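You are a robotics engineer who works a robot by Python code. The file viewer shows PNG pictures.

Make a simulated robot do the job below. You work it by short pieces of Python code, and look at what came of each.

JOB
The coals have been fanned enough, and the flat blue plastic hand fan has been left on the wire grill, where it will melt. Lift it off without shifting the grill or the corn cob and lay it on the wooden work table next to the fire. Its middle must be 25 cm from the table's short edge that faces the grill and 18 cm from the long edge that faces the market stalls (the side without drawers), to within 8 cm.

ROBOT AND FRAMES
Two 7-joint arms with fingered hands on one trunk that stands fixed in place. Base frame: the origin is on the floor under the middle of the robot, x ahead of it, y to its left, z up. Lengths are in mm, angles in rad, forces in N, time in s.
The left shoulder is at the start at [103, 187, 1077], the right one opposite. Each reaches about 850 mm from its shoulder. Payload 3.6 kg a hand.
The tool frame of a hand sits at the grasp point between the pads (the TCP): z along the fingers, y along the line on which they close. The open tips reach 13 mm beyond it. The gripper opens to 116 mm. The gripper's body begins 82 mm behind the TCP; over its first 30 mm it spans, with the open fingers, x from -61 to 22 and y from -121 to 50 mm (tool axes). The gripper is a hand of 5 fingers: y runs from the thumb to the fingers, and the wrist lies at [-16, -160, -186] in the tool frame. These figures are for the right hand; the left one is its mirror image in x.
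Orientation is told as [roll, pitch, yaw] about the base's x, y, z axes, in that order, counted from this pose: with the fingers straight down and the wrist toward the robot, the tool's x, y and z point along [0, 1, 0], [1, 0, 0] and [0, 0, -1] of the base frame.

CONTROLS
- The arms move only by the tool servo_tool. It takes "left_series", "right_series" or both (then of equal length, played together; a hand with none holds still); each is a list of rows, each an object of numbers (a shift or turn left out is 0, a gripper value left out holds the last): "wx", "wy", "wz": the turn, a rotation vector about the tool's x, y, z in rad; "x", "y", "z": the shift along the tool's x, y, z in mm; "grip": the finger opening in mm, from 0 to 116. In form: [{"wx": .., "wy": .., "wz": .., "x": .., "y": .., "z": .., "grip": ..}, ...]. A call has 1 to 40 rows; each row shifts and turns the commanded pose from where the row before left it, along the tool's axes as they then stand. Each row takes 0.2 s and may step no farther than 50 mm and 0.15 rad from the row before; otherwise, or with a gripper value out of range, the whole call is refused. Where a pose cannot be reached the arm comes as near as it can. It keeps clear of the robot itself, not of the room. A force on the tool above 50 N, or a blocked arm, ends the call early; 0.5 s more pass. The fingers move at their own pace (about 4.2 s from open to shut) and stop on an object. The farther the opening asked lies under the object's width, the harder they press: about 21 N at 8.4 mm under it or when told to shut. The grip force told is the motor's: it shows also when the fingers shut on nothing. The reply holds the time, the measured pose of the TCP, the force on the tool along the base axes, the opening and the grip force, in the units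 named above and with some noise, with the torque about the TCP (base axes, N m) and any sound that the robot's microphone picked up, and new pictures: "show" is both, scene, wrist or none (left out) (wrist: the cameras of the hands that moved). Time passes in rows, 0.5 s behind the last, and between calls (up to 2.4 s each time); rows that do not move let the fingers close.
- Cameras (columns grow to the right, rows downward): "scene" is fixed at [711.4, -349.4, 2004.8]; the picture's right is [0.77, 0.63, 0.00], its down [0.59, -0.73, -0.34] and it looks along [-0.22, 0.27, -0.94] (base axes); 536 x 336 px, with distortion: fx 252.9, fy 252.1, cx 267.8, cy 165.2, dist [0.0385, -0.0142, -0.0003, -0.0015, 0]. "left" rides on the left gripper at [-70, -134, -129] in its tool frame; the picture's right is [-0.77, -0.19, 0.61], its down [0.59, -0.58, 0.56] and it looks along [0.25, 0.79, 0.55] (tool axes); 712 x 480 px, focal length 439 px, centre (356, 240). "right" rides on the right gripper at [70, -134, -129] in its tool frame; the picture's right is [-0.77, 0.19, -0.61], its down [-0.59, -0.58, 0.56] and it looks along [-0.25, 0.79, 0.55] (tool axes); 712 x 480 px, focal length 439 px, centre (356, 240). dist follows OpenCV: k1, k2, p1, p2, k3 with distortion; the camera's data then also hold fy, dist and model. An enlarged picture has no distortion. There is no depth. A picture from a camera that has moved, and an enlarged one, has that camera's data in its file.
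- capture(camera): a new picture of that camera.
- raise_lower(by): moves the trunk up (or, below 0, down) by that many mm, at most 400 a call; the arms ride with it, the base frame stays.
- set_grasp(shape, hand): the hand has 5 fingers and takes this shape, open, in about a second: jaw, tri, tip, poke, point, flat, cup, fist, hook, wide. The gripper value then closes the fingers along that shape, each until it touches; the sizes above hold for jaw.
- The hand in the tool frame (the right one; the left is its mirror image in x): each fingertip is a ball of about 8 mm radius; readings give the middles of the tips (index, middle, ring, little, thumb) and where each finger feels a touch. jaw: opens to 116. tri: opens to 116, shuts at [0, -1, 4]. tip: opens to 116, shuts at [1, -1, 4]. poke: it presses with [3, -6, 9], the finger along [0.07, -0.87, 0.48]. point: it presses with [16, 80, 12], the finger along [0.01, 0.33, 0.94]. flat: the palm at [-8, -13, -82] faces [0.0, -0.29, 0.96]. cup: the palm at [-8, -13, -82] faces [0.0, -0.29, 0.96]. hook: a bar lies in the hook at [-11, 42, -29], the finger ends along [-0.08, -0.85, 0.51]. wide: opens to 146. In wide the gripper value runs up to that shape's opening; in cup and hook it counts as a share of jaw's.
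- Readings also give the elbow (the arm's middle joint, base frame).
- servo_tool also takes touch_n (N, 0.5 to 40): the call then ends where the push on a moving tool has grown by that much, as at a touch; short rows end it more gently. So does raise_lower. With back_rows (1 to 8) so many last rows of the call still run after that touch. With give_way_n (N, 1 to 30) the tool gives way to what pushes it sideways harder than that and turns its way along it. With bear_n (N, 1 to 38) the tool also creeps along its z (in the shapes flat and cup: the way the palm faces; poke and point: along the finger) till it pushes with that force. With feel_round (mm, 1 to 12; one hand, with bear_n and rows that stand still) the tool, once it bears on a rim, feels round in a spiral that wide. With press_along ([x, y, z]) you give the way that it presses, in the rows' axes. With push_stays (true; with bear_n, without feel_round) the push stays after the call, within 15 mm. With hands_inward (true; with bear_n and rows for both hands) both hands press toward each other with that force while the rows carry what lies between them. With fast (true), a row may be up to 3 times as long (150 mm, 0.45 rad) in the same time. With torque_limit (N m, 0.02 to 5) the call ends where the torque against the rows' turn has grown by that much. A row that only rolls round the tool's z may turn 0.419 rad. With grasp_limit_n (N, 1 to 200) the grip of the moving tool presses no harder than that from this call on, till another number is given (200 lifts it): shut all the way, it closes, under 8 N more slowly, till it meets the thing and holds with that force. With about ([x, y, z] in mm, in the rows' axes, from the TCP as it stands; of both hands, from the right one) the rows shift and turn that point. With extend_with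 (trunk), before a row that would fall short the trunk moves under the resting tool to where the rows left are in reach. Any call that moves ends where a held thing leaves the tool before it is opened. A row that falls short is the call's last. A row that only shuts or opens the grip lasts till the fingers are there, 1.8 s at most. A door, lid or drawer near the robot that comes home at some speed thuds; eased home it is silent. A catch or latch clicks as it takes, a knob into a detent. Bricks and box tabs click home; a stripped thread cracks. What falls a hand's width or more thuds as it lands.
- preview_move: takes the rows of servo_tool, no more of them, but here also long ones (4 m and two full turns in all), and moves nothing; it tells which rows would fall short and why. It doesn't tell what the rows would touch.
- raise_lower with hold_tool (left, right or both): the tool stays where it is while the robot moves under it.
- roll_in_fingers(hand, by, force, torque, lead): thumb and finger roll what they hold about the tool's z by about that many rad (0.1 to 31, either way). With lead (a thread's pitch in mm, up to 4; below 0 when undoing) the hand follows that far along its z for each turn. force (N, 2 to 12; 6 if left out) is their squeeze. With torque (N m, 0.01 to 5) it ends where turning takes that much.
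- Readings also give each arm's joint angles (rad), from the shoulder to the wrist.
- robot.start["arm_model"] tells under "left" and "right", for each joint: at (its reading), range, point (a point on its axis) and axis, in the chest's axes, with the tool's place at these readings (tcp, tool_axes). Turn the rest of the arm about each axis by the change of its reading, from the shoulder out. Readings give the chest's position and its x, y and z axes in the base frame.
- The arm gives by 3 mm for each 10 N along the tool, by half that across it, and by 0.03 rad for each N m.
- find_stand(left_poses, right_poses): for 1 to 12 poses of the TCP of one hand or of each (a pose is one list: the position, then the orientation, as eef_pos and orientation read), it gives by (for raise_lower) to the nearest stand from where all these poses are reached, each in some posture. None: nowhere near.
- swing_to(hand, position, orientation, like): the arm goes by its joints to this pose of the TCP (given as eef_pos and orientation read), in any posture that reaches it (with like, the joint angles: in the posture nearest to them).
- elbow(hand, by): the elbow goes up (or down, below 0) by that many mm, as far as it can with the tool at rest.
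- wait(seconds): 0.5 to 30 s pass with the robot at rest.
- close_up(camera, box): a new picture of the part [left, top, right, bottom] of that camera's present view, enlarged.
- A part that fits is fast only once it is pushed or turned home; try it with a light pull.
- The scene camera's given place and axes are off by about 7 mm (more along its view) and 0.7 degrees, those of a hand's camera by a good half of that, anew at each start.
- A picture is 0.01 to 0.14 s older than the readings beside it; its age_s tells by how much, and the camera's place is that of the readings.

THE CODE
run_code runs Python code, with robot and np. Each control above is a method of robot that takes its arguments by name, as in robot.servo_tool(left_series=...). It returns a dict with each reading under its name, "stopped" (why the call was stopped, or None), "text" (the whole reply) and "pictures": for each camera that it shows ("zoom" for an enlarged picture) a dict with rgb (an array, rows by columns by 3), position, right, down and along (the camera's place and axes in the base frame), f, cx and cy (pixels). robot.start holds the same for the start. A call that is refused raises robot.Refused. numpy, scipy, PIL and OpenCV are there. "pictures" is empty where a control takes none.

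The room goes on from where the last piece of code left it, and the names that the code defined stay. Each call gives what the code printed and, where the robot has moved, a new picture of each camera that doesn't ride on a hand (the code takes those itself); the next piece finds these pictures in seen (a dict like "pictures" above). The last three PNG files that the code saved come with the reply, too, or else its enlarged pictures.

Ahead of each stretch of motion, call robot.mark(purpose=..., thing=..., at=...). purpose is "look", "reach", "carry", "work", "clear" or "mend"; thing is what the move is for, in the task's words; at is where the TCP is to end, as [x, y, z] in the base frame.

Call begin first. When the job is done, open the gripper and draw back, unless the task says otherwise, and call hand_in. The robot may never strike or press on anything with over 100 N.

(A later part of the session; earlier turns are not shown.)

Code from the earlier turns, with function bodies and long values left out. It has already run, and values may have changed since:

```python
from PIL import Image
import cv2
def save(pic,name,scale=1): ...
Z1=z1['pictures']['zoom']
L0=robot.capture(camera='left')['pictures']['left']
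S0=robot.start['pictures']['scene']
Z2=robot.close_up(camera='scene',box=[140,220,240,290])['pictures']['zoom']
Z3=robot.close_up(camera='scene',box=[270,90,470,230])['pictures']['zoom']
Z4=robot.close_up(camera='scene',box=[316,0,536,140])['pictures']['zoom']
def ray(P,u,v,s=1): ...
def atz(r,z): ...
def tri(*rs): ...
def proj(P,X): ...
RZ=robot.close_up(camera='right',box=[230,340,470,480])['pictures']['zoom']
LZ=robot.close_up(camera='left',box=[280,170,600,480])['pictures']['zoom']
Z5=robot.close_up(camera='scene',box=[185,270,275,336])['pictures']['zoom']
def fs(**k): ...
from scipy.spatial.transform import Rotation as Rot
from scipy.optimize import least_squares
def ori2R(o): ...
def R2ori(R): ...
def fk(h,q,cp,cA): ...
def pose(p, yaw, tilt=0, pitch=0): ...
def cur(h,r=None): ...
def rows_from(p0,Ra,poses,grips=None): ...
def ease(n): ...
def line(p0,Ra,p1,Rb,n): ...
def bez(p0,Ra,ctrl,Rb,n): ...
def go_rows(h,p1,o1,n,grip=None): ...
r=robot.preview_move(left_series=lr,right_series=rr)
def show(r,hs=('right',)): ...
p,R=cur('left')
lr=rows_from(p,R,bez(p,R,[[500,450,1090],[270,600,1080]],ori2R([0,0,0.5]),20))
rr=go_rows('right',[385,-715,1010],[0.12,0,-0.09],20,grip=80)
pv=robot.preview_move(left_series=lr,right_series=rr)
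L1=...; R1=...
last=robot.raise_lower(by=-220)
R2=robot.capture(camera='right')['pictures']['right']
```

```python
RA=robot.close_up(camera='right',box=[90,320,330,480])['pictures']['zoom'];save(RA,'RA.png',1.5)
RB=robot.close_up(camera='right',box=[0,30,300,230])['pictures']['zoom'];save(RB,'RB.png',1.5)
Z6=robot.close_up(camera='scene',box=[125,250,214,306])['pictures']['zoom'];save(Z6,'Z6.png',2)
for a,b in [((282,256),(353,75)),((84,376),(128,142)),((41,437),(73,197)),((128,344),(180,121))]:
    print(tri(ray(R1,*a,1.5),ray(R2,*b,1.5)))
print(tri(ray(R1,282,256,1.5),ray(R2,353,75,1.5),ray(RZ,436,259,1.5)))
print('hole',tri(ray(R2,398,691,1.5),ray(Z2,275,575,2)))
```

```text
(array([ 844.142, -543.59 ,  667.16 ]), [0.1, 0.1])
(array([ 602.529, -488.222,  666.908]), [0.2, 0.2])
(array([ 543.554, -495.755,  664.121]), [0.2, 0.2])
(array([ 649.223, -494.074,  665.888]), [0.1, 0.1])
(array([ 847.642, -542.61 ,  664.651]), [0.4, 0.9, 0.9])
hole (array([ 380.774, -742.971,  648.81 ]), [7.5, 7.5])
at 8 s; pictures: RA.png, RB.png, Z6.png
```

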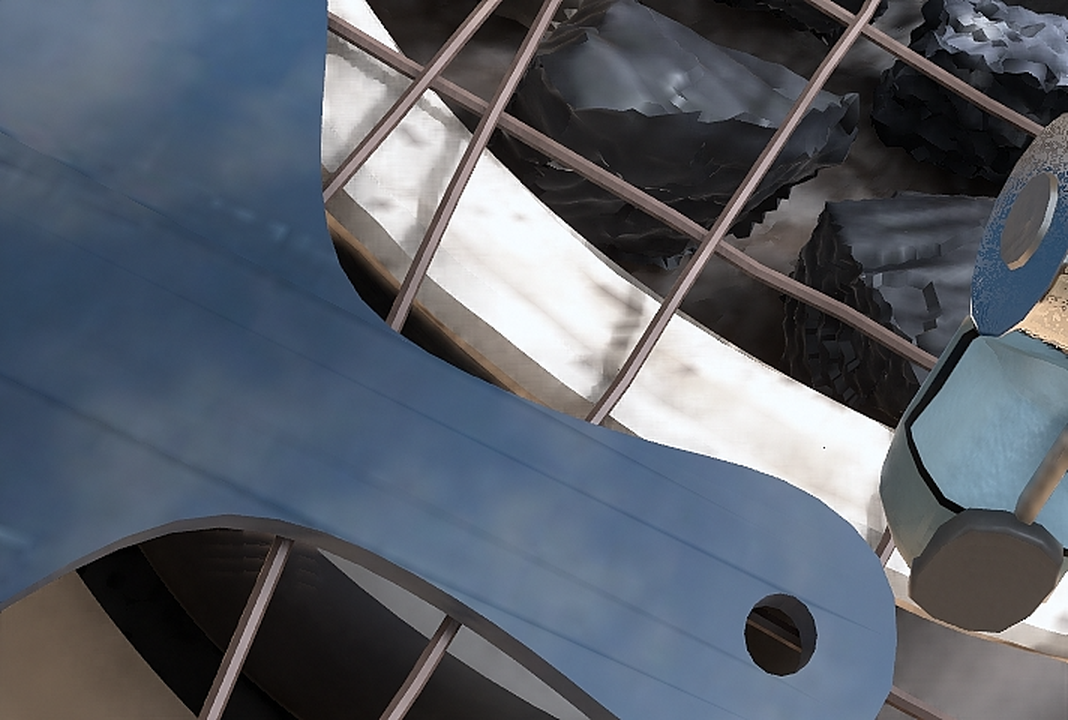

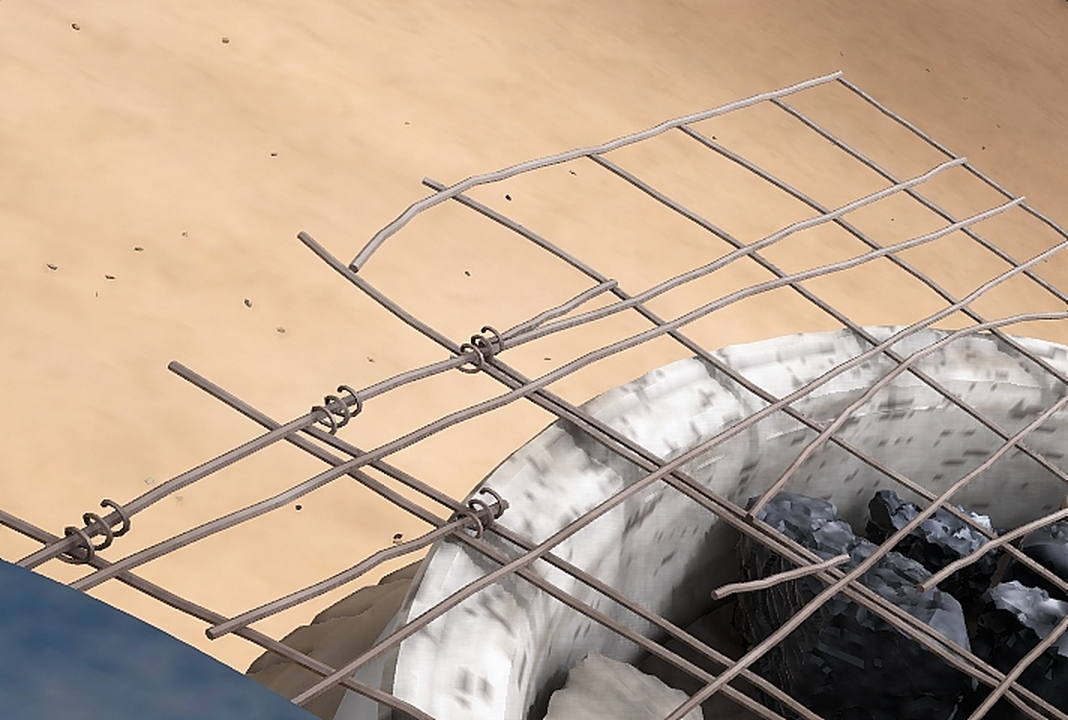

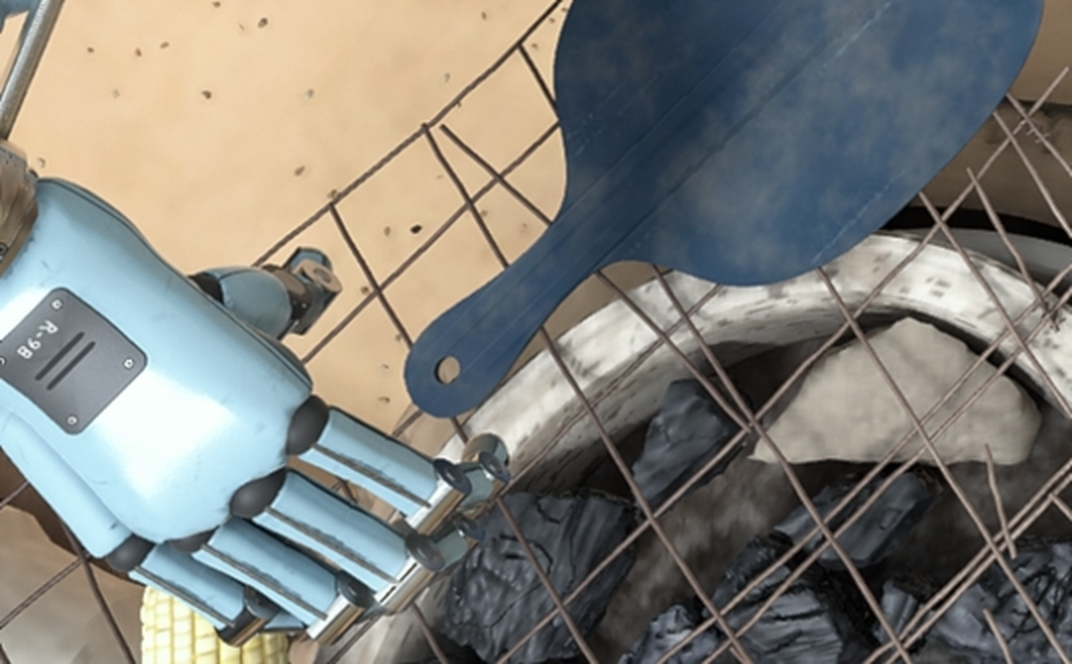

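```python
RC=robot.close_up(camera='right',box=[310,200,430,300])['pictures']['zoom']
RD=robot.close_up(camera='right',box=[250,370,390,480])['pictures']['zoom']
st2=last
def tips(r,h='right'):
    p,R=cur(h,r); return p+np.array(r[h+'_fingertips'])@R.T
def draw(P,X,name,s=1.5,rad=None,col=(255,0,0)):
    im=np.array(Image.fromarray(P['rgb']).resize((int(P['rgb'].shape[1]*s),int(P['rgb'].shape[0]*s)),Image.LANCZOS))
    for x in X:
        u=(proj(P,x)+.5)*s-.5
        cv2.circle(im,tuple(np.round(u).astype(int).tolist()),3,col,-1)
        if rad:
            d=x-P['position'];d=d/np.linalg.norm(d);a=np.cross(d,[0,0,1.]);a/=np.linalg.norm(a);b=np.cross(d,a)
            c=np.array([x+rad*(a*np.cos(t)+b*np.sin(t)) for t in np.linspace(0,2*np.pi,40)])
            cv2.polylines(im,[np.round((proj(P,c)+.5)*s-.5).astype(np.int32)],True,col,1)
    Image.fromarray(im).save(name)
draw(RC,tips(last),'RC.png',rad=8);draw(RD,tips(last),'RD.png',rad=8);draw(Z6,tips(last),'Z6.png',2,rad=8)
print(tips(last))
p,R=cur('right')
for P in (R2,RA,RC,RD): print(R.T@(P['position']-p),R.T@P['along'],R.T@P['right'],P['f'])
```

```text
[[ 433.356 -710.438  786.697]
 [ 430.655 -729.016  785.987]
 [ 430.387 -746.305  787.868]
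 [ 430.327 -764.879  802.085]
 [ 334.917 -710.776  786.195]]
[  71.081 -131.444 -129.772] [-0.249  0.794  0.554] [-0.768  0.186 -0.612] 439.0
[  71.081 -131.444 -129.772] [-0.249  0.794  0.554] [-0.768  0.186 -0.612] 1302.4
[  71.081 -131.444 -129.772] [-0.249  0.794  0.554] [-0.768  0.186 -0.612] 2107.3
[  71.081 -131.444 -129.772] [-0.249  0.794  0.554] [-0.768  0.186 -0.612] 1915.7
at 8 s; pictures: RC.png, RD.png, Z6.png
```

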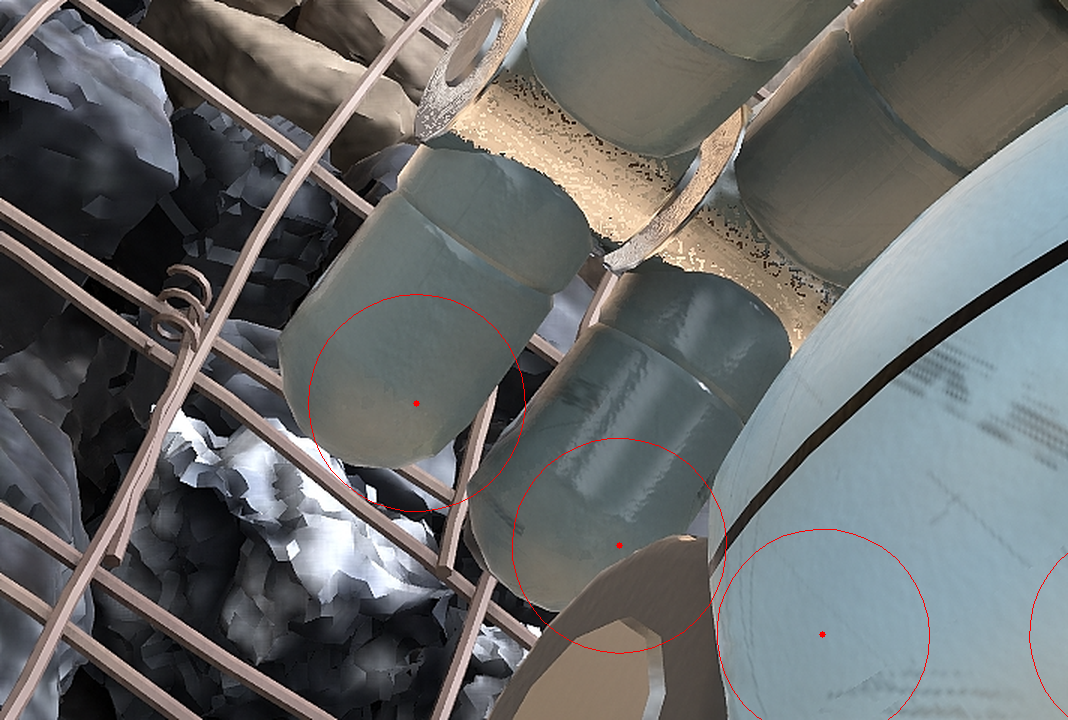

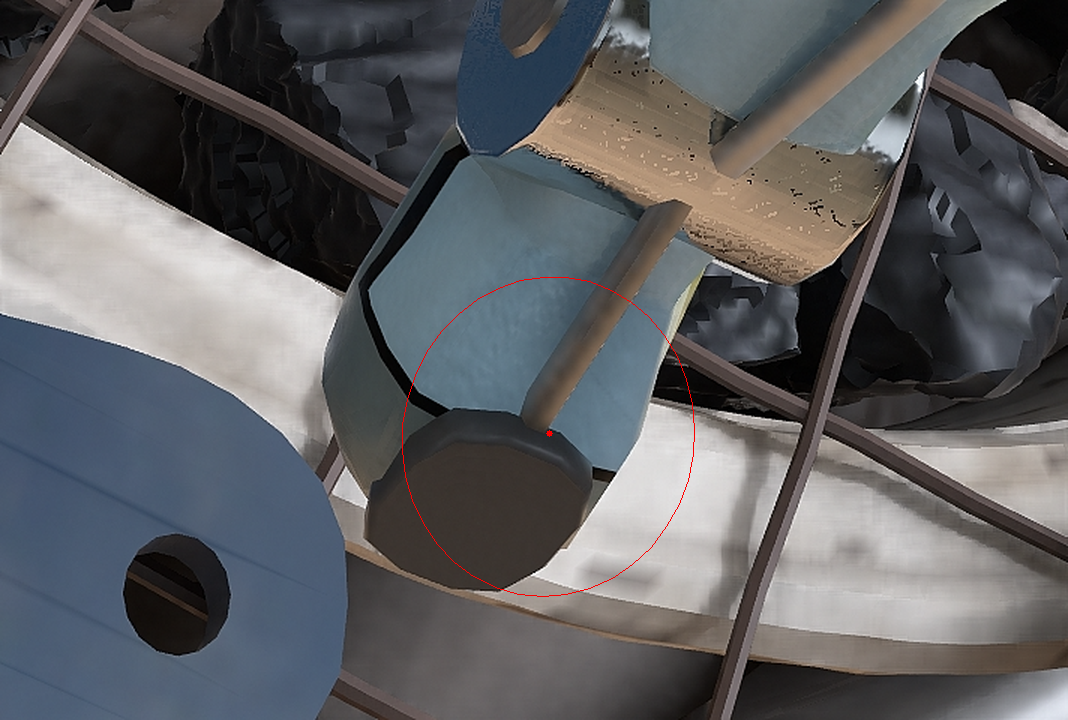

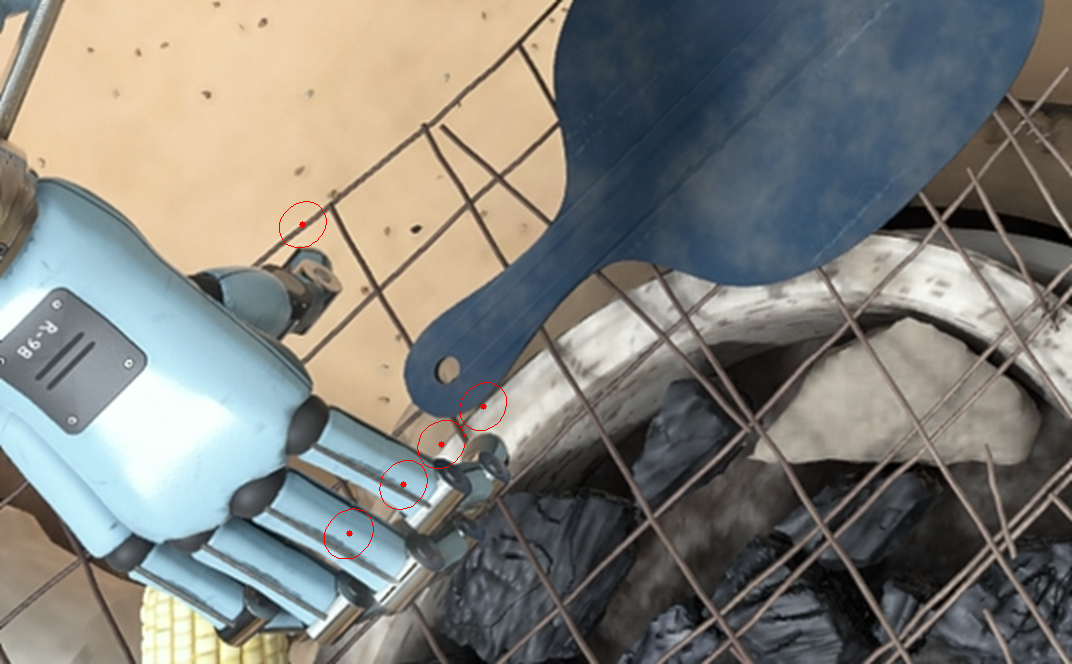

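```python
def corr(P,e):
    Q=dict(P);A=np.array([P['right'],P['down'],P['along']]).T
    A2=A@Rot.from_rotvec(e[3:]).as_matrix()
    Q['position']=P['position']+A@e[:3];Q['right'],Q['down'],Q['along']=A2.T
    return Q
def px(u,v,s): return np.array([(u+.5)/s-.5,(v+.5)/s-.5])
T2=tips(st2)
fixed=[('r',RC,px(385,360,1.5),T2[0],0.004),('r',RC,px(573,503,1.5),T2[1],0.004),('r',RD,px(485,410,1.5),T2[4],0.012),
       ('s',Z6,px(484,456,2),T2[0],0.002),('s',Z6,px(308,270,2),T2[4],0.002)]
tracks={
'gc':[('s',Z5,px(887,489,2)),('r',RZ,px(436,259,1.5)),('r',R1,px(282,257,1.5)),('r',RB,px(838,76,1.5))],
'w1':[('s',Z2,px(943,490,2)),('r',R1,px(84,376,1.5)),('r',RB,px(301,236,1.5))],
'w2':[('s',Z2,px(843,422,2)),('r',R1,px(41,437,1.5)),('r',RB,px(171,366,1.5))],
'w3':[('s',Z5,px(637,94,2)),('r',R1,px(128,344,1.5)),('r',RB,px(424,181,1.5)),('r',RZ,px(156,684,1.5))],
'w4':[('s',Z5,px(317,176,2)),('r',R1,px(215,490,1.5)),('r',RB,px(716,594,1.5))],
'hole':[('s',Z6,px(447,369,2)),('r',RA,px(781,634,1.5))],
'x1':[('s',Z6,px(650,518,2)),('r',RA,px(712,243,1.5))],
'x2':[('s',Z6,px(667,337,2)),('r',RA,px(492,114,1.5))],
'tc':[('s',Z3,px(691,551,2)),('l',LZ,px(317,52,1.5))],
'spoon':[('s',Z3,px(732,187,2)),('l',L1,px(799,22,1.5)),('l',L0,px(178,390,1))],
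}
def solve():
    names=list(tracks)
    X0=np.array([tri(*[ray(P,*u) for c,P,u in tracks[n]])[0] for n in names])
    sig={'s':[5,5,8,.009,.009,.009],'r':[3,3,4,.005,.005,.005],'l':[3,3,4,.005,.005,.005]}
    def res(v):
        E={c:v[6*i:6*i+6]*sig[c] for i,c in enumerate('srl')};X=v[18:].reshape(-1,3)
        out=list(v[:18])
        for c,P,u,x,s in fixed: out+=list((proj(corr(P,E[c]),x)-u)/P['f']/s)
        for n,x in zip(names,X):
            for c,P,u in tracks[n]: out+=list((proj(corr(P,E[c]),x)-u)/P['f']/(0.001 if c=='s' else 0.002))
        return np.array(out)
    r=least_squares(res,np.r_[np.zeros(18),X0.ravel()])
    sd=np.sqrt(np.diag(np.linalg.inv(r.jac.T@r.jac)))
    E={c:r.x[6*i:6*i+6]*sig[c] for i,c in enumerate('srl')}
    print('cost',r.cost,E)
    for n,x,s in zip(names,r.x[18:].reshape(-1,3),sd[18:].reshape(-1,3)): print(n,x.round(1),s.round(1))
    return E,dict(zip(names,r.x[18:].reshape(-1,3)))
E,X=solve()
def ortho(P,z,xr,yr,s,name,step=20,marks=()):
    # picture: right = -y, down = -x
    xs=np.arange(xr[1],xr[0],-1/s);ys=np.arange(yr[1],yr[0],-1/s)
    G=np.stack([*np.meshgrid(xs,ys,indexing='ij'),np.full((len(xs),len(ys)),z)],-1).reshape(-1,3)
    U=proj(P,G).reshape(len(xs),len(ys),2).astype(np.float32)
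    im=cv2.remap(P['rgb'],U[...,0],U[...,1],cv2.INTER_CUBIC).copy()
    raw=im.copy()
    for x in range(int(np.ceil(xr[0]/step)*step),xr[1],step):
        v=int((xr[1]-x)*s);cv2.line(im,(0,v),(im.shape[1],v),(0,255,0),1);cv2.putText(im,str(x),(2,v-2),0,0.45,(255,0,0),1)
    for y in range(int(np.ceil(yr[0]/step)*step),yr[1],step):
        u=int((yr[1]-y)*s);cv2.line(im,(u,0),(u,im.shape[0]),(0,255,0),1);cv2.putText(im,str(y),(u+2,12),0,0.45,(255,0,0),1)
    im=cv2.addWeighted(im,0.6,raw,0.4,0)
    for m in marks: cv2.circle(im,(int((yr[1]-m[1])*s),int((xr[1]-m[0])*s)),int(8*s),(255,255,0),1)
    Image.fromarray(im).save(name);return raw
ortho(corr(R2,E['r']),X['hole'][2],(320,480),(-840,-620),5,'o1.png')
ortho(corr(Z1,E['s']),X['hole'][2],(260,520),(-860,-420),2.5,'o2.png')
```

```text
cost 70.76299481570334 {'s': array([-8.076,  7.783, -0.095,  0.019,  0.005,  0.003]), 'r': array([ 3.171,  3.491, -0.157,  0.003,  0.   ,  0.   ]), 'l': array([-0.13 ,  0.685, -0.451, -0.001, -0.001,  0.004])}
gc [ 848.4 -545.9  664.5] [2.2 1.7 2.3]
w1 [ 606.2 -489.3  662.2] [1.9 1.4 1.9]
w2 [ 544.6 -497.9  661.4] [1.8 1.3 1.8]
w3 [ 653.7 -494.6  662.1] [1.8 1.4 1.8]
w4 [ 560.7 -616.6  661.6] [1.8 1.1 1.8]
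hole [ 370.8 -733.1  666.9] [1.5 1.1 2.8]
x1 [ 462.5 -725.8  599.7] [1.7 1.1 2.5]
x2 [ 430.2 -670.4  658.7] [1.6 0.9 2.2]
tc [1029.7  206.7  875.2] [4.  3.5 5. ]
spoon [874.6 584.8 878.3] [4.4 4.2 4.4]
at 8 s; pictures: o1.png, o2.png
```

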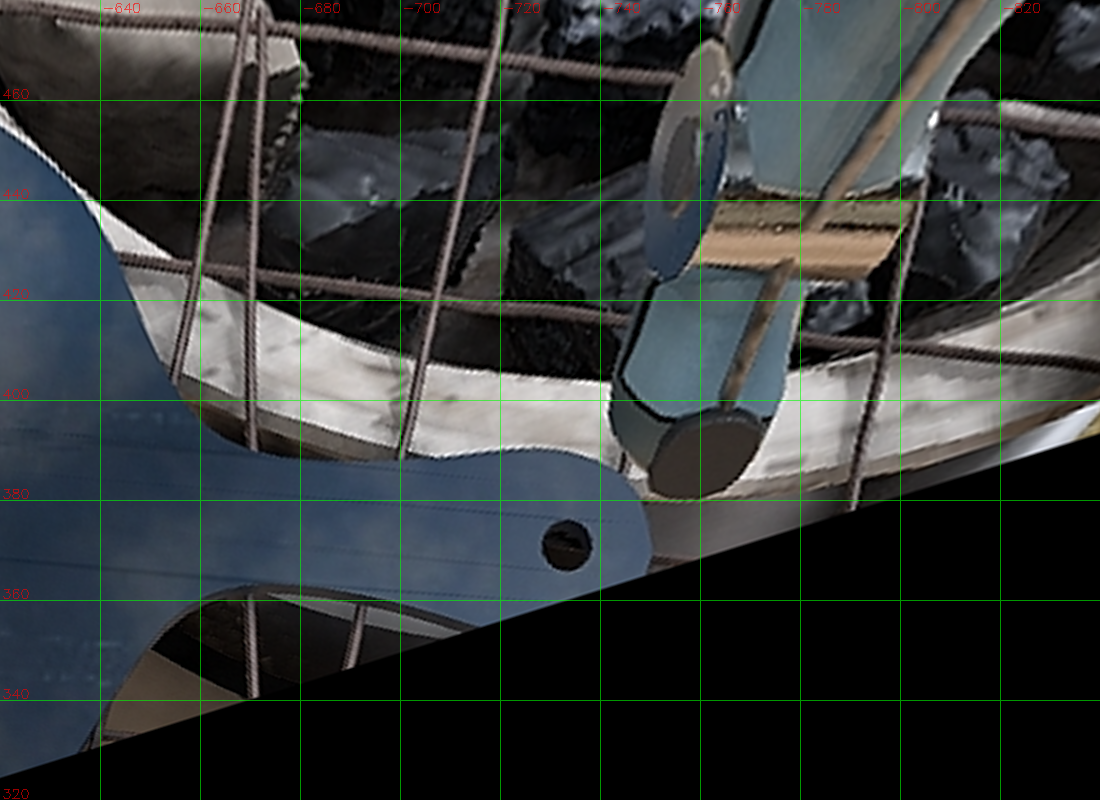

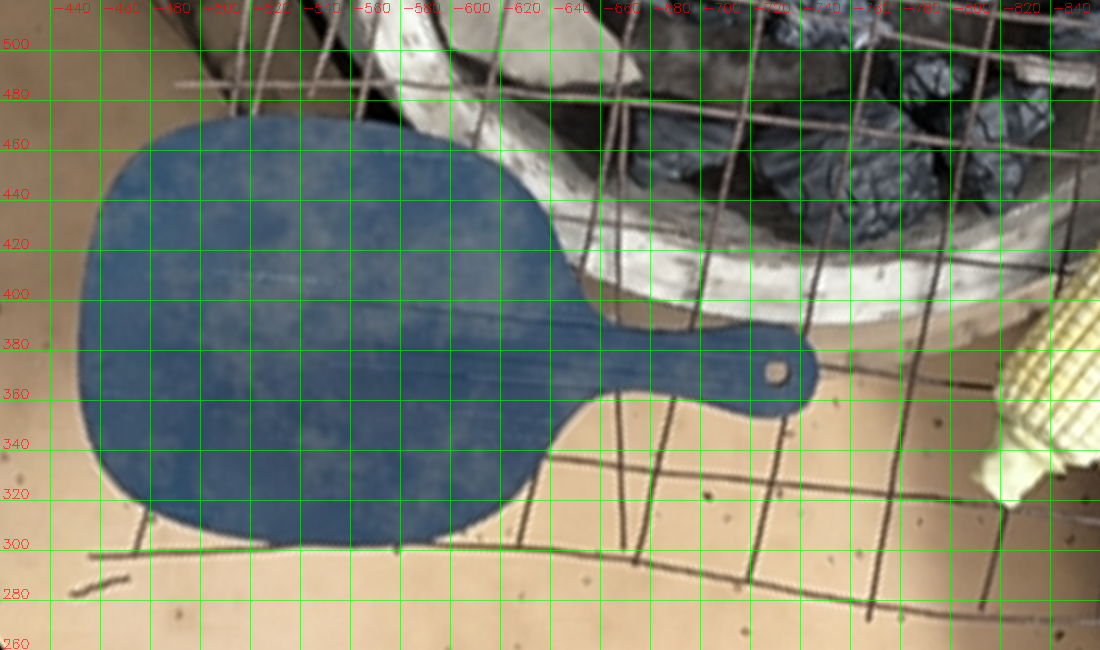

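```python
tracks['x1']=[('s',Z6,px(587,405,2)),('r',RA,px(712,243,1.5))]
tracks['x3']=[('s',Z6,px(650,518,2)),('r',RA,px(860,24,1.5))]
E,X=solve()
ortho(corr(RA,E['r']),X['hole'][2],(330,440),(-780,-620),7,'o1.png',step=10)
raw=ortho(corr(Z2,E['s']),X['hole'][2],(280,500),(-780,-430),3,'o2.png')
m=(raw[...,2].astype(int)>raw[...,0].astype(int)+12).astype(np.uint8)
n,lab,stt,cen=cv2.connectedComponentsWithStats(cv2.morphologyEx(m,cv2.MORPH_OPEN,np.ones((5,5))))
k=1+np.argmax(stt[1:,4]);print('centroid',500-cen[k][1]/3,-430-cen[k][0]/3,'area',stt[k,4]/9,'bbox',stt[k,:4]/3)
print('table',[atz(ray(corr(Z,E['s']),*u,2),X['tc'][2]).round() for Z,u in [(Z3,(691,551)),(Z3,(170,192)),(Z3,(335,0)),(Z4,(995,76)),(Z4,(443,0)),(Z3,(556,380)),(Z3,(680,210)),(Z4,(370,365))]])
```

```text
cost 8.510014858876009 {'s': array([-2.409,  0.052, -1.059,  0.013,  0.001,  0.003]), 'r': array([2.862, 3.164, 1.954, 0.001, 0.   , 0.001]), 'l': array([ 0.034,  1.539, -0.285, -0.002,  0.   ,  0.004])}
gc [ 849.6 -547.1  662.4] [2.2 1.7 2.3]
w1 [ 606.3 -490.6  661.8] [1.9 1.4 1.9]
w2 [ 544.6 -499.2  661.4] [1.8 1.3 1.8]
w3 [ 654.2 -495.6  661. ] [1.8 1.4 1.8]
w4 [ 560.6 -617.6  661.5] [1.8 1.1 1.8]
hole [ 370.9 -733.1  668.4] [1.5 1.1 2.8]
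x1 [ 423.2 -708.5  662. ] [1.6 1.  2.3]
x2 [ 429.8 -671.   660.1] [1.6 0.9 2.2]
tc [1029.5  207.8  873.8] [4.  3.5 5. ]
spoon [873.4 584.5 877. ] [4.4 4.2 4.4]
x3 [ 472.9 -720.8  661.7] [1.7 1.  2. ]
centroid 386.4089919001562 -564.4130747201069 area 32085.666666666668 bbox [ 23.     26.    297.    172.667]
table [array([1030.,  208.,  874.]), array([411., 204., 874.]), array([408., 519., 874.]), array([1026., 1711.,  874.]), array([ 408., 1389.,  874.]), array([841., 278., 874.]), array([844., 527., 874.]), array([630., 801., 874.])]
at 8 s; pictures: o1.png, o2.png
```

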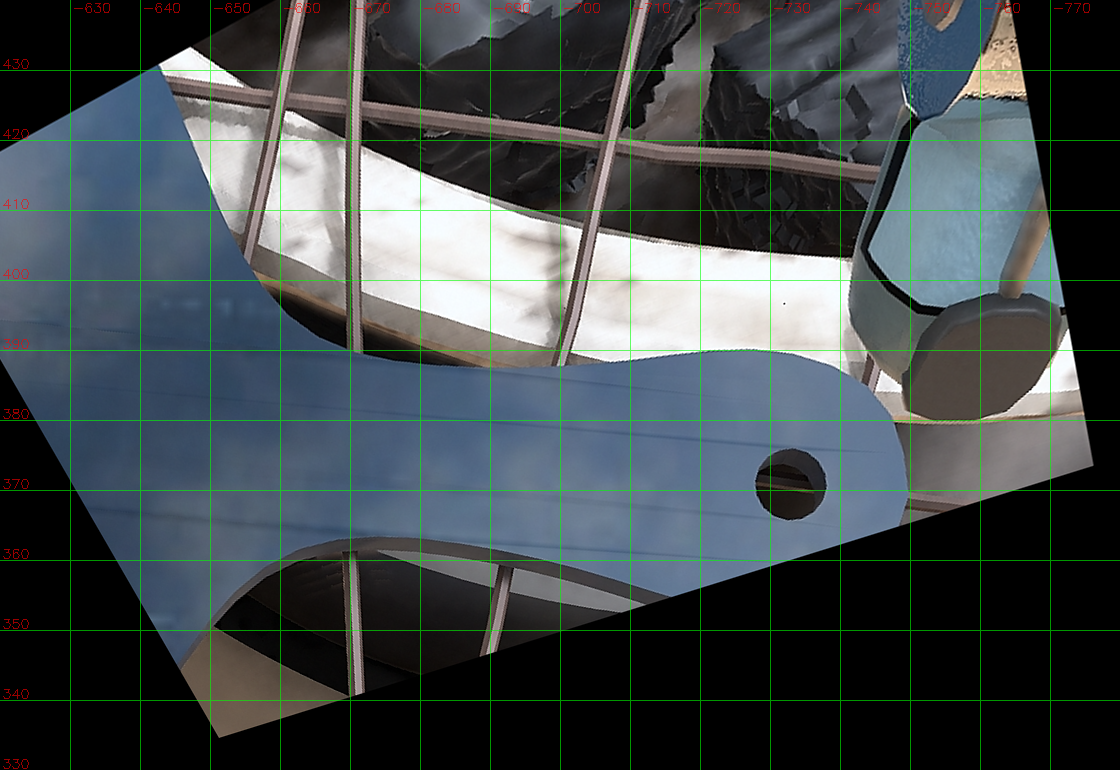

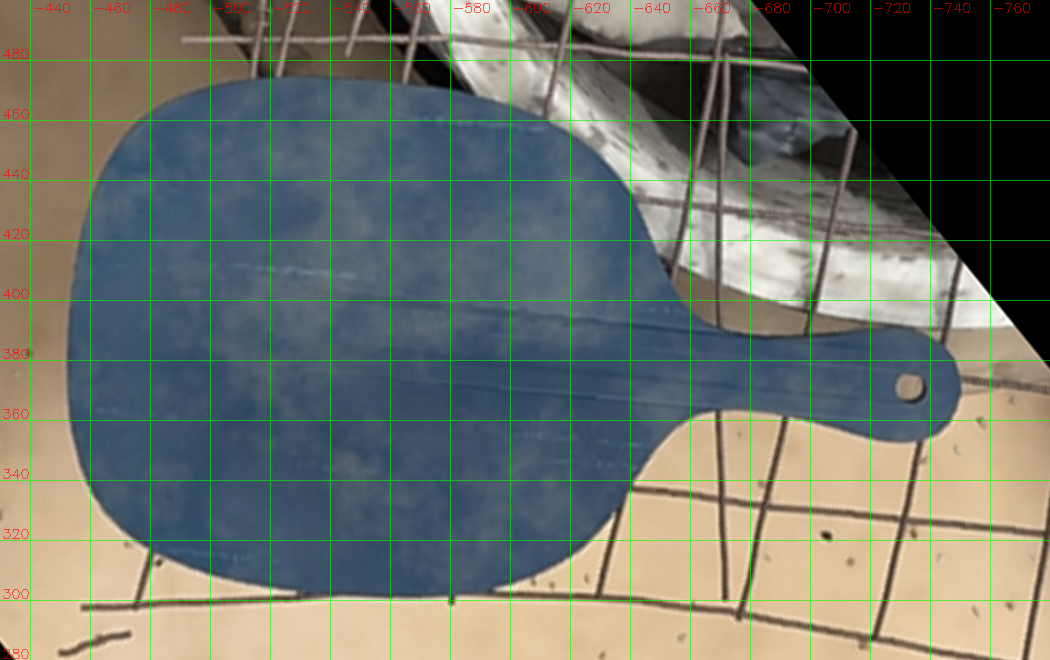

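```python
for tilt in (0.05,0.12):
  for yaw in (0,0.15,0.3):
    print(tilt,yaw,[((x,y),fs(right_poses=[pose([x,y,886],yaw,tilt)])) for x,y in [(590,315),(590,300),(610,300),(590,285),(610,285)]])
print(robot.preview_move(right_series=go_rows('right',[371.5,-721,671],[0.05,0,-0.06],8))['text'])
robot.mark(purpose='reach',thing='blue hand fan',at=[371.5,-721,672])
last=robot.set_grasp(shape='tri',hand='right');show(last)
last=robot.servo_tool(right_series=go_rows('right',[371.5,-721,702],[0.05,0,-0.06],12,grip=54),show='wrist');show(last)
st3=last;R3=last['pictures']['right'];print(tips(last))
draw(corr(R3,E['r']),tips(last),'R3.png',rad=8)
RE=robot.close_up(camera='right',box=[170,240,450,450])['pictures']['zoom'];save(RE,'RE.png',1.5)
```

```text
0.05 0 [((590, 315), 'by: None'), ((590, 300), 'by: None'), ((610, 300), 'by: None'), ((590, 285), 'by: 100.0'), ((610, 285), 'by: None')]
0.05 0.15 [((590, 315), 'by: None'), ((590, 300), 'by: 100.0'), ((610, 300), 'by: 100.0'), ((590, 285), 'by: 100.0'), ((610, 285), 'by: 100.0')]
0.05 0.3 [((590, 315), 'by: 100.0'), ((590, 300), 'by: 100.0'), ((610, 300), 'by: 100.0'), ((590, 285), 'by: 100.0'), ((610, 285), 'by: 100.0')]
0.12 0 [((590, 315), 'by: None'), ((590, 300), 'by: 100.0'), ((610, 300), 'by: None'), ((590, 285), 'by: 100.0'), ((610, 285), 'by: 100.0')]
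0.12 0.15 [((590, 315), 'by: 100.0'), ((590, 300), 'by: 100.0'), ((610, 300), 'by: 100.0'), ((590, 285), 'by: 100.0'), ((610, 285), 'by: 100.0')]
0.12 0.3 [((590, 315), 'by: 100.0'), ((590, 300), 'by: 100.0'), ((610, 300), 'by: 100.0'), ((590, 285), 'by: 100.0'), ((610, 285), 'by: 100.0')]
every row is in reach
right fingertips at the last pose, as now bent (base frame): [[421.0, -715.0, 667.0], [420.0, -734.0, 667.0], [420.0, -751.0, 670.0], [421.0, -769.0, 686.0], [325.0, -718.0, 666.0]]
t 8.7 stopped None
  right_eef_pos [384.4, -716.1, 790.1]
  right_orientation [0.118, 0.002, -0.093]
  right_contact_force [-0.2, 0.8, 0.1]
  right_wrist_torque [0.0, 0.01, 0.0]
  right_width 106.7
  right_finger_force 0.0
  right_shape tri
  right_fingertips [[10.6, 66.0, 6.1], [-10.4, 64.9, 5.7], [-26.8, -26.0, -45.1], [-37.0, -28.1, -53.2], [0.8, -66.1, 4.3]]
  right_joint angles [0.164, 1.408, 1.677, 0.901, 1.194, -1.868, -0.74]
  right_elbow [172.0, -501.7, 810.4]
  trunk travel left (down, up) [-41.0, 722.0]
  chest position [149.5, 0.4, 848.5]
  chest axes [[0.8679, 0.0001, -0.4967], [-0.0001, 1.0, 0.0001], [0.4967, -0.0001, 0.8679]]
t 11.6 stopped None
  right_eef_pos [372.6, -720.5, 703.4]
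  right_orientation [0.055, -0.001, -0.058]
  right_contact_force [-0.1, -0.5, -0.2]
  right_wrist_torque [-0.01, -0.02, -0.01]
  right_width 54.3
  right_finger_force 0.0
  right_shape tri
  right_fingertips [[8.8, 33.7, 3.8], [-9.1, 35.1, 3.4], [-25.0, -26.5, -51.7], [-35.9, -27.7, -59.8], [-0.1, -36.4, 4.3]]
  right_joint angles [0.099, 1.189, 1.562, 1.044, 1.311, -1.721, -0.848]
  right_elbow [137.5, -493.6, 749.9]
  right joints allow a turn about the tool's z of [1.745, -0.175]
  trunk travel left (down, up) [-41.0, 722.0]
  chest position [148.8, -0.6, 849.0]
  chest axes [[0.8677, 0.0001, -0.4971], [-0.0001, 1.0, 0.0001], [0.4971, -0.0001, 0.8677]]
[[ 406.768 -713.473  700.123]
 [ 407.129 -731.419  699.54 ]
 [ 344.483 -746.718  753.621]
 [ 342.621 -757.958  761.108]
 [ 336.273 -718.254  699.065]]
at 12 s; pictures: scene, R3.png, RE.png
```

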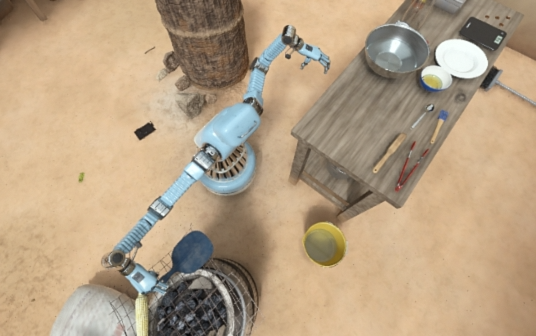

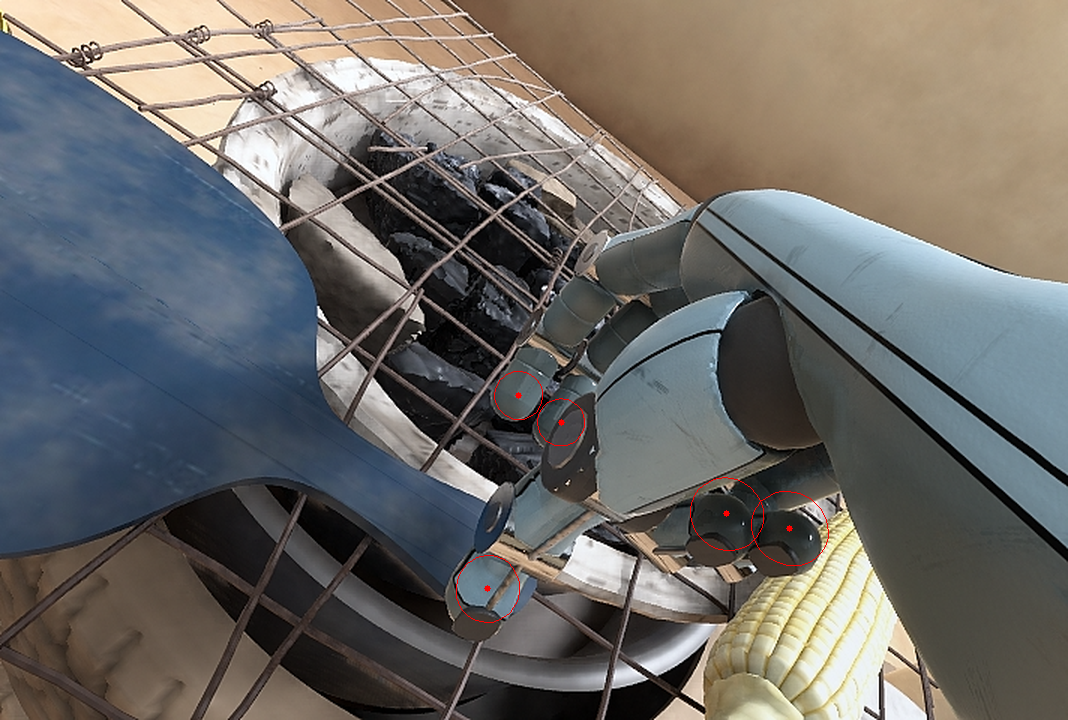

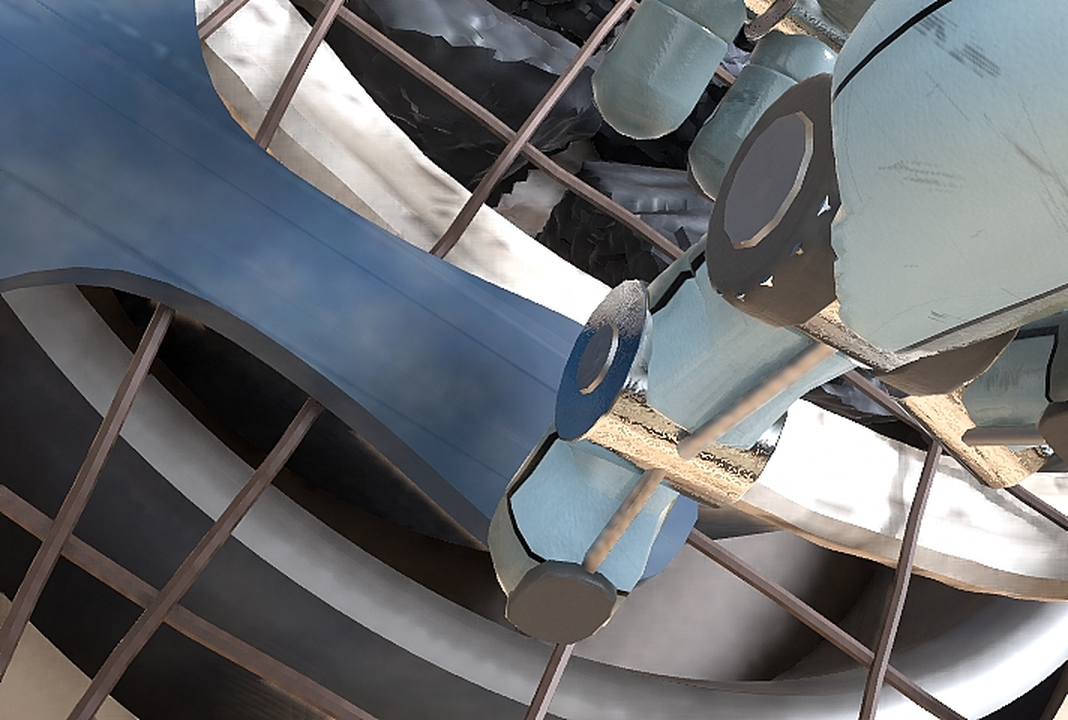

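```python
T3=tips(st3)
fixed+= [('r',RE,px(645,86,1.5),T3[0],0.004)]
tracks['x1'].append(('r',RE,px(519,141,1.5)))
tracks['x2'].append(('r',R3,px(377,362,1.5)))
tracks['w4'].append(('r',R3,px(370,149,1.5)))
tracks['x4']=[('s',Z6,px(498,178,2)),('r',RE,px(57,538,1.5))]
tracks['x5']=[('s',Z6,px(469,202,2)),('r',RE,px(162,604,1.5))]
E,X=solve()
ortho(corr(RE,E['r']),667.5,(310,440),(-790,-630),6,'o1.png',step=10,marks=T3[[0,1,4]])
ortho(corr(RA,E['r']),667.5,(310,440),(-790,-630),6,'o2.png',step=10,marks=T3[[0,1,4]])
ortho(corr(RE,E['r']),662,(310,440),(-790,-630),6,'o3.png',step=10,marks=T3[[0,1,4]]);
```

```text
cost 12.92749675673303 {'s': array([-2.961, -0.212, -0.499,  0.012,  0.001,  0.003]), 'r': array([3.371, 2.782, 0.946, 0.001, 0.   , 0.001]), 'l': array([ 0.095,  1.7  , -0.482, -0.002,  0.   ,  0.004])}
gc [ 849.6 -547.1  663.3] [2.1 1.6 2.2]
w1 [ 606.5 -490.5  662.3] [1.9 1.3 1.8]
w2 [ 544.7 -499.1  661.9] [1.8 1.2 1.8]
w3 [ 654.2 -495.6  661.7] [1.8 1.3 1.7]
w4 [ 561.1 -617.6  661.3] [1.7 1.  1.5]
hole [ 371.2 -733.7  667.6] [1.5 1.  2.6]
x1 [ 424.  -709.6  660. ] [1.5 0.8 1.6]
x2 [ 430.5 -671.6  658.7] [1.5 0.8 1.6]
tc [1029.1  207.9  873.6] [3.8 3.5 5. ]
spoon [872.7 584.4 877. ] [4.2 4.2 4.4]
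x3 [ 473.4 -721.1  661.6] [1.7 1.  2. ]
x4 [ 330.9 -673.   657.2] [1.5 0.8 2.4]
x5 [ 328.7 -687.2  657.9] [1.5 0.8 2.4]
at 12 s; pictures: o1.png, o2.png, o3.png
```

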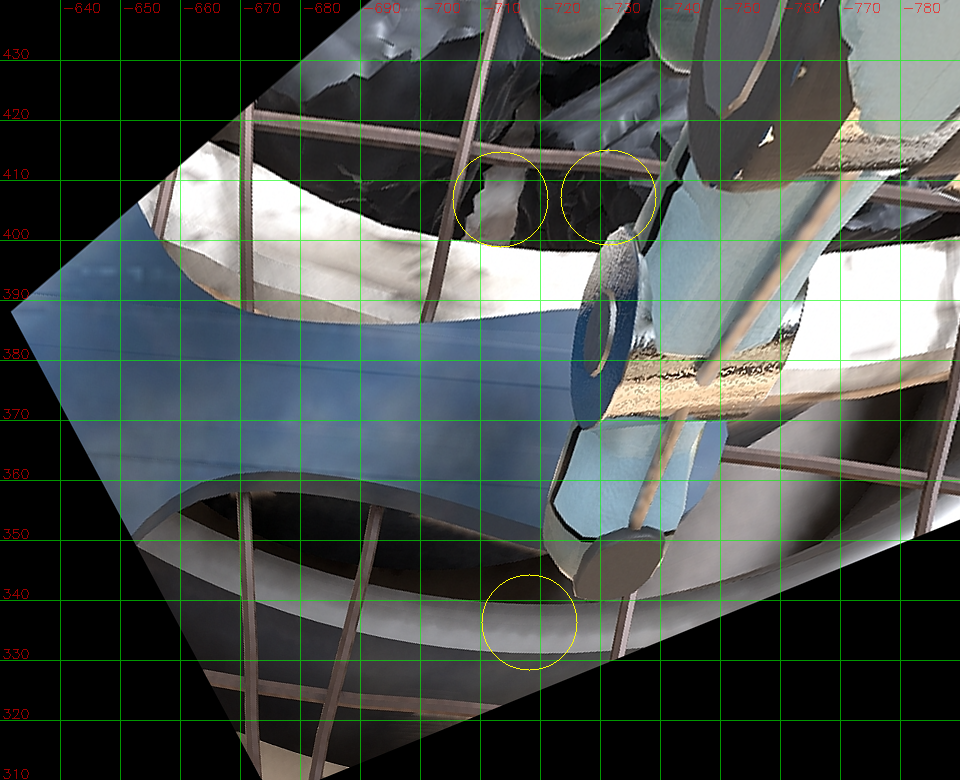

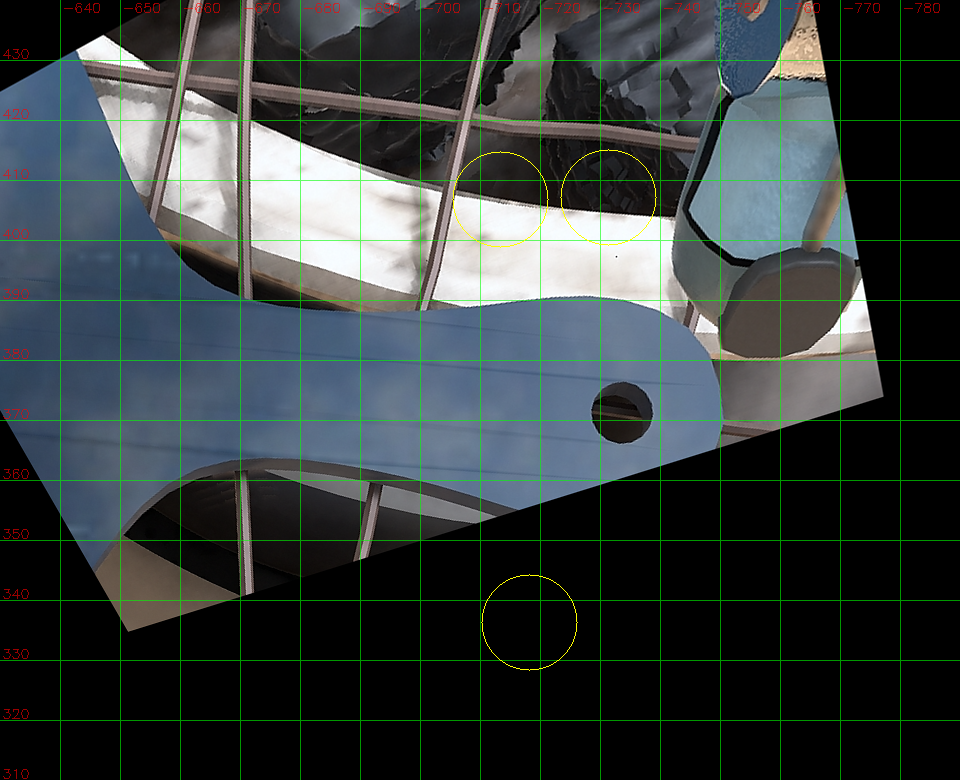

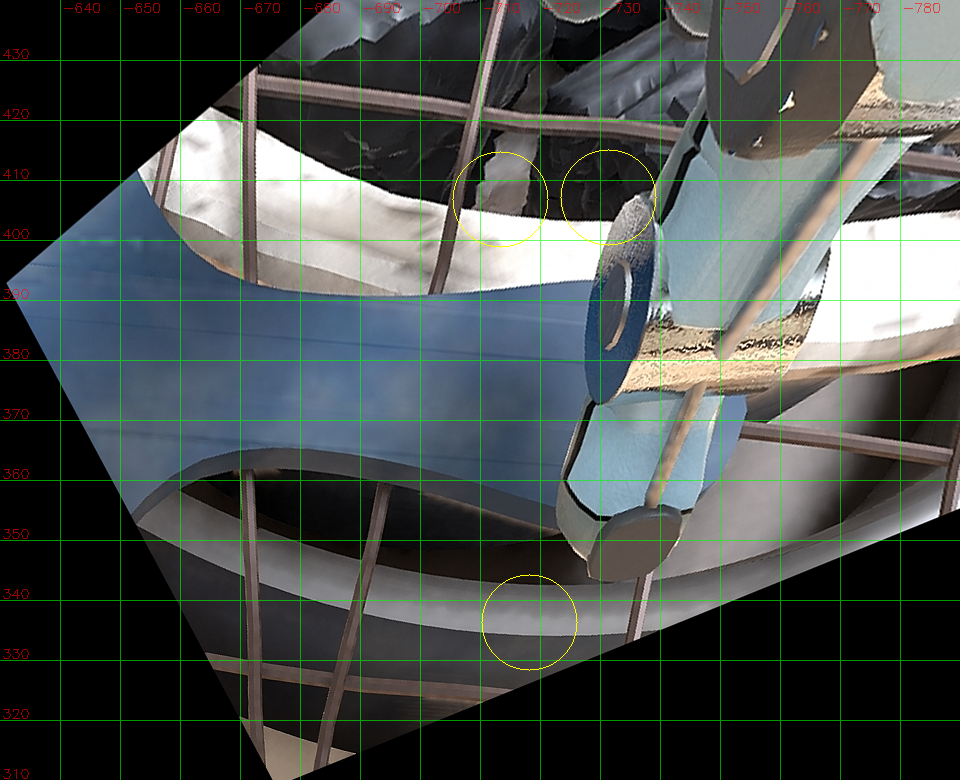

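```python
p,R=cur('right');R=ori2R([0.05,0,-0.06])
dz=[3,7,8,6,3,2,1.5,1,1,1,1,1]
dy=[-0.5,-0.7,-0.6]+[0]*9
ps=[];q=p.copy()
for a,b in zip(dz,dy):
    q=q+[0,b,-a];ps.append((q,R))
print(q)
last=robot.servo_tool(right_series=rows_from(p,R,ps,[49]*len(ps)),touch_n=2.5,show='wrist');show(last)
st4=last;R4=last['pictures']['right'];print(tips(last))
draw(corr(R4,E['r']),tips(last)[[0,1,4]],'R4.png',rad=8)
RF=robot.close_up(camera='right',box=[220,210,460,440])['pictures']['zoom'];save(RF,'RF.png',1.5)
Z7=robot.close_up(camera='scene',box=[125,250,214,306])['pictures']['zoom'];save(Z7,'Z7.png',2)
```

```text
[ 372.6 -722.3  667.9]
t 14.5 stopped stopped in row 11 (right hand): the force on the tool changed by as much as was asked; the commanded pose now lies on the row's line, as far along as the tool got
  right_eef_pos [371.8, -722.0, 672.6]
  right_orientation [0.055, -0.004, -0.058]
  right_contact_force [0.9, -1.2, 1.5]
  right_wrist_torque [-0.02, -0.09, 0.02]
  right_width 49.8
  right_finger_force 0.1
  right_shape tri
  right_fingertips [[8.2, 32.3, 4.1], [-8.1, 32.5, 5.6], [-25.2, -26.4, -50.9], [-37.0, -28.9, -60.9], [0.0, -33.5, 5.0]]
  right_touch [None, [-13.5, 29.9, 13.0], None, None, None]
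  right_joint angles [0.12, 1.133, 1.529, 1.051, 1.304, -1.684, -0.89]
  right_elbow [132.5, -486.7, 735.7]
  right joints allow a turn about the tool's z of [1.745, -0.175]
  trunk travel left (down, up) [-41.0, 721.0]
  chest position [148.7, -0.4, 849.1]
  chest axes [[0.8678, 0.0, -0.497], [-0.0001, 1.0, -0.0001], [0.497, 0.0002, 0.8678]]
  stopped in row 11 (right hand) the force on the tool changed by as much as was asked; the commanded pose now lies on the row's line, as far along as the tool got
[[ 404.548 -715.474  669.086]
 [ 403.818 -731.652  666.693]
 [ 343.626 -748.371  721.932]
 [ 340.379 -760.535  731.258]
 [ 338.392 -719.785  667.474]]
at 16 s; pictures: scene, R4.png, RF.png, Z7.png
```

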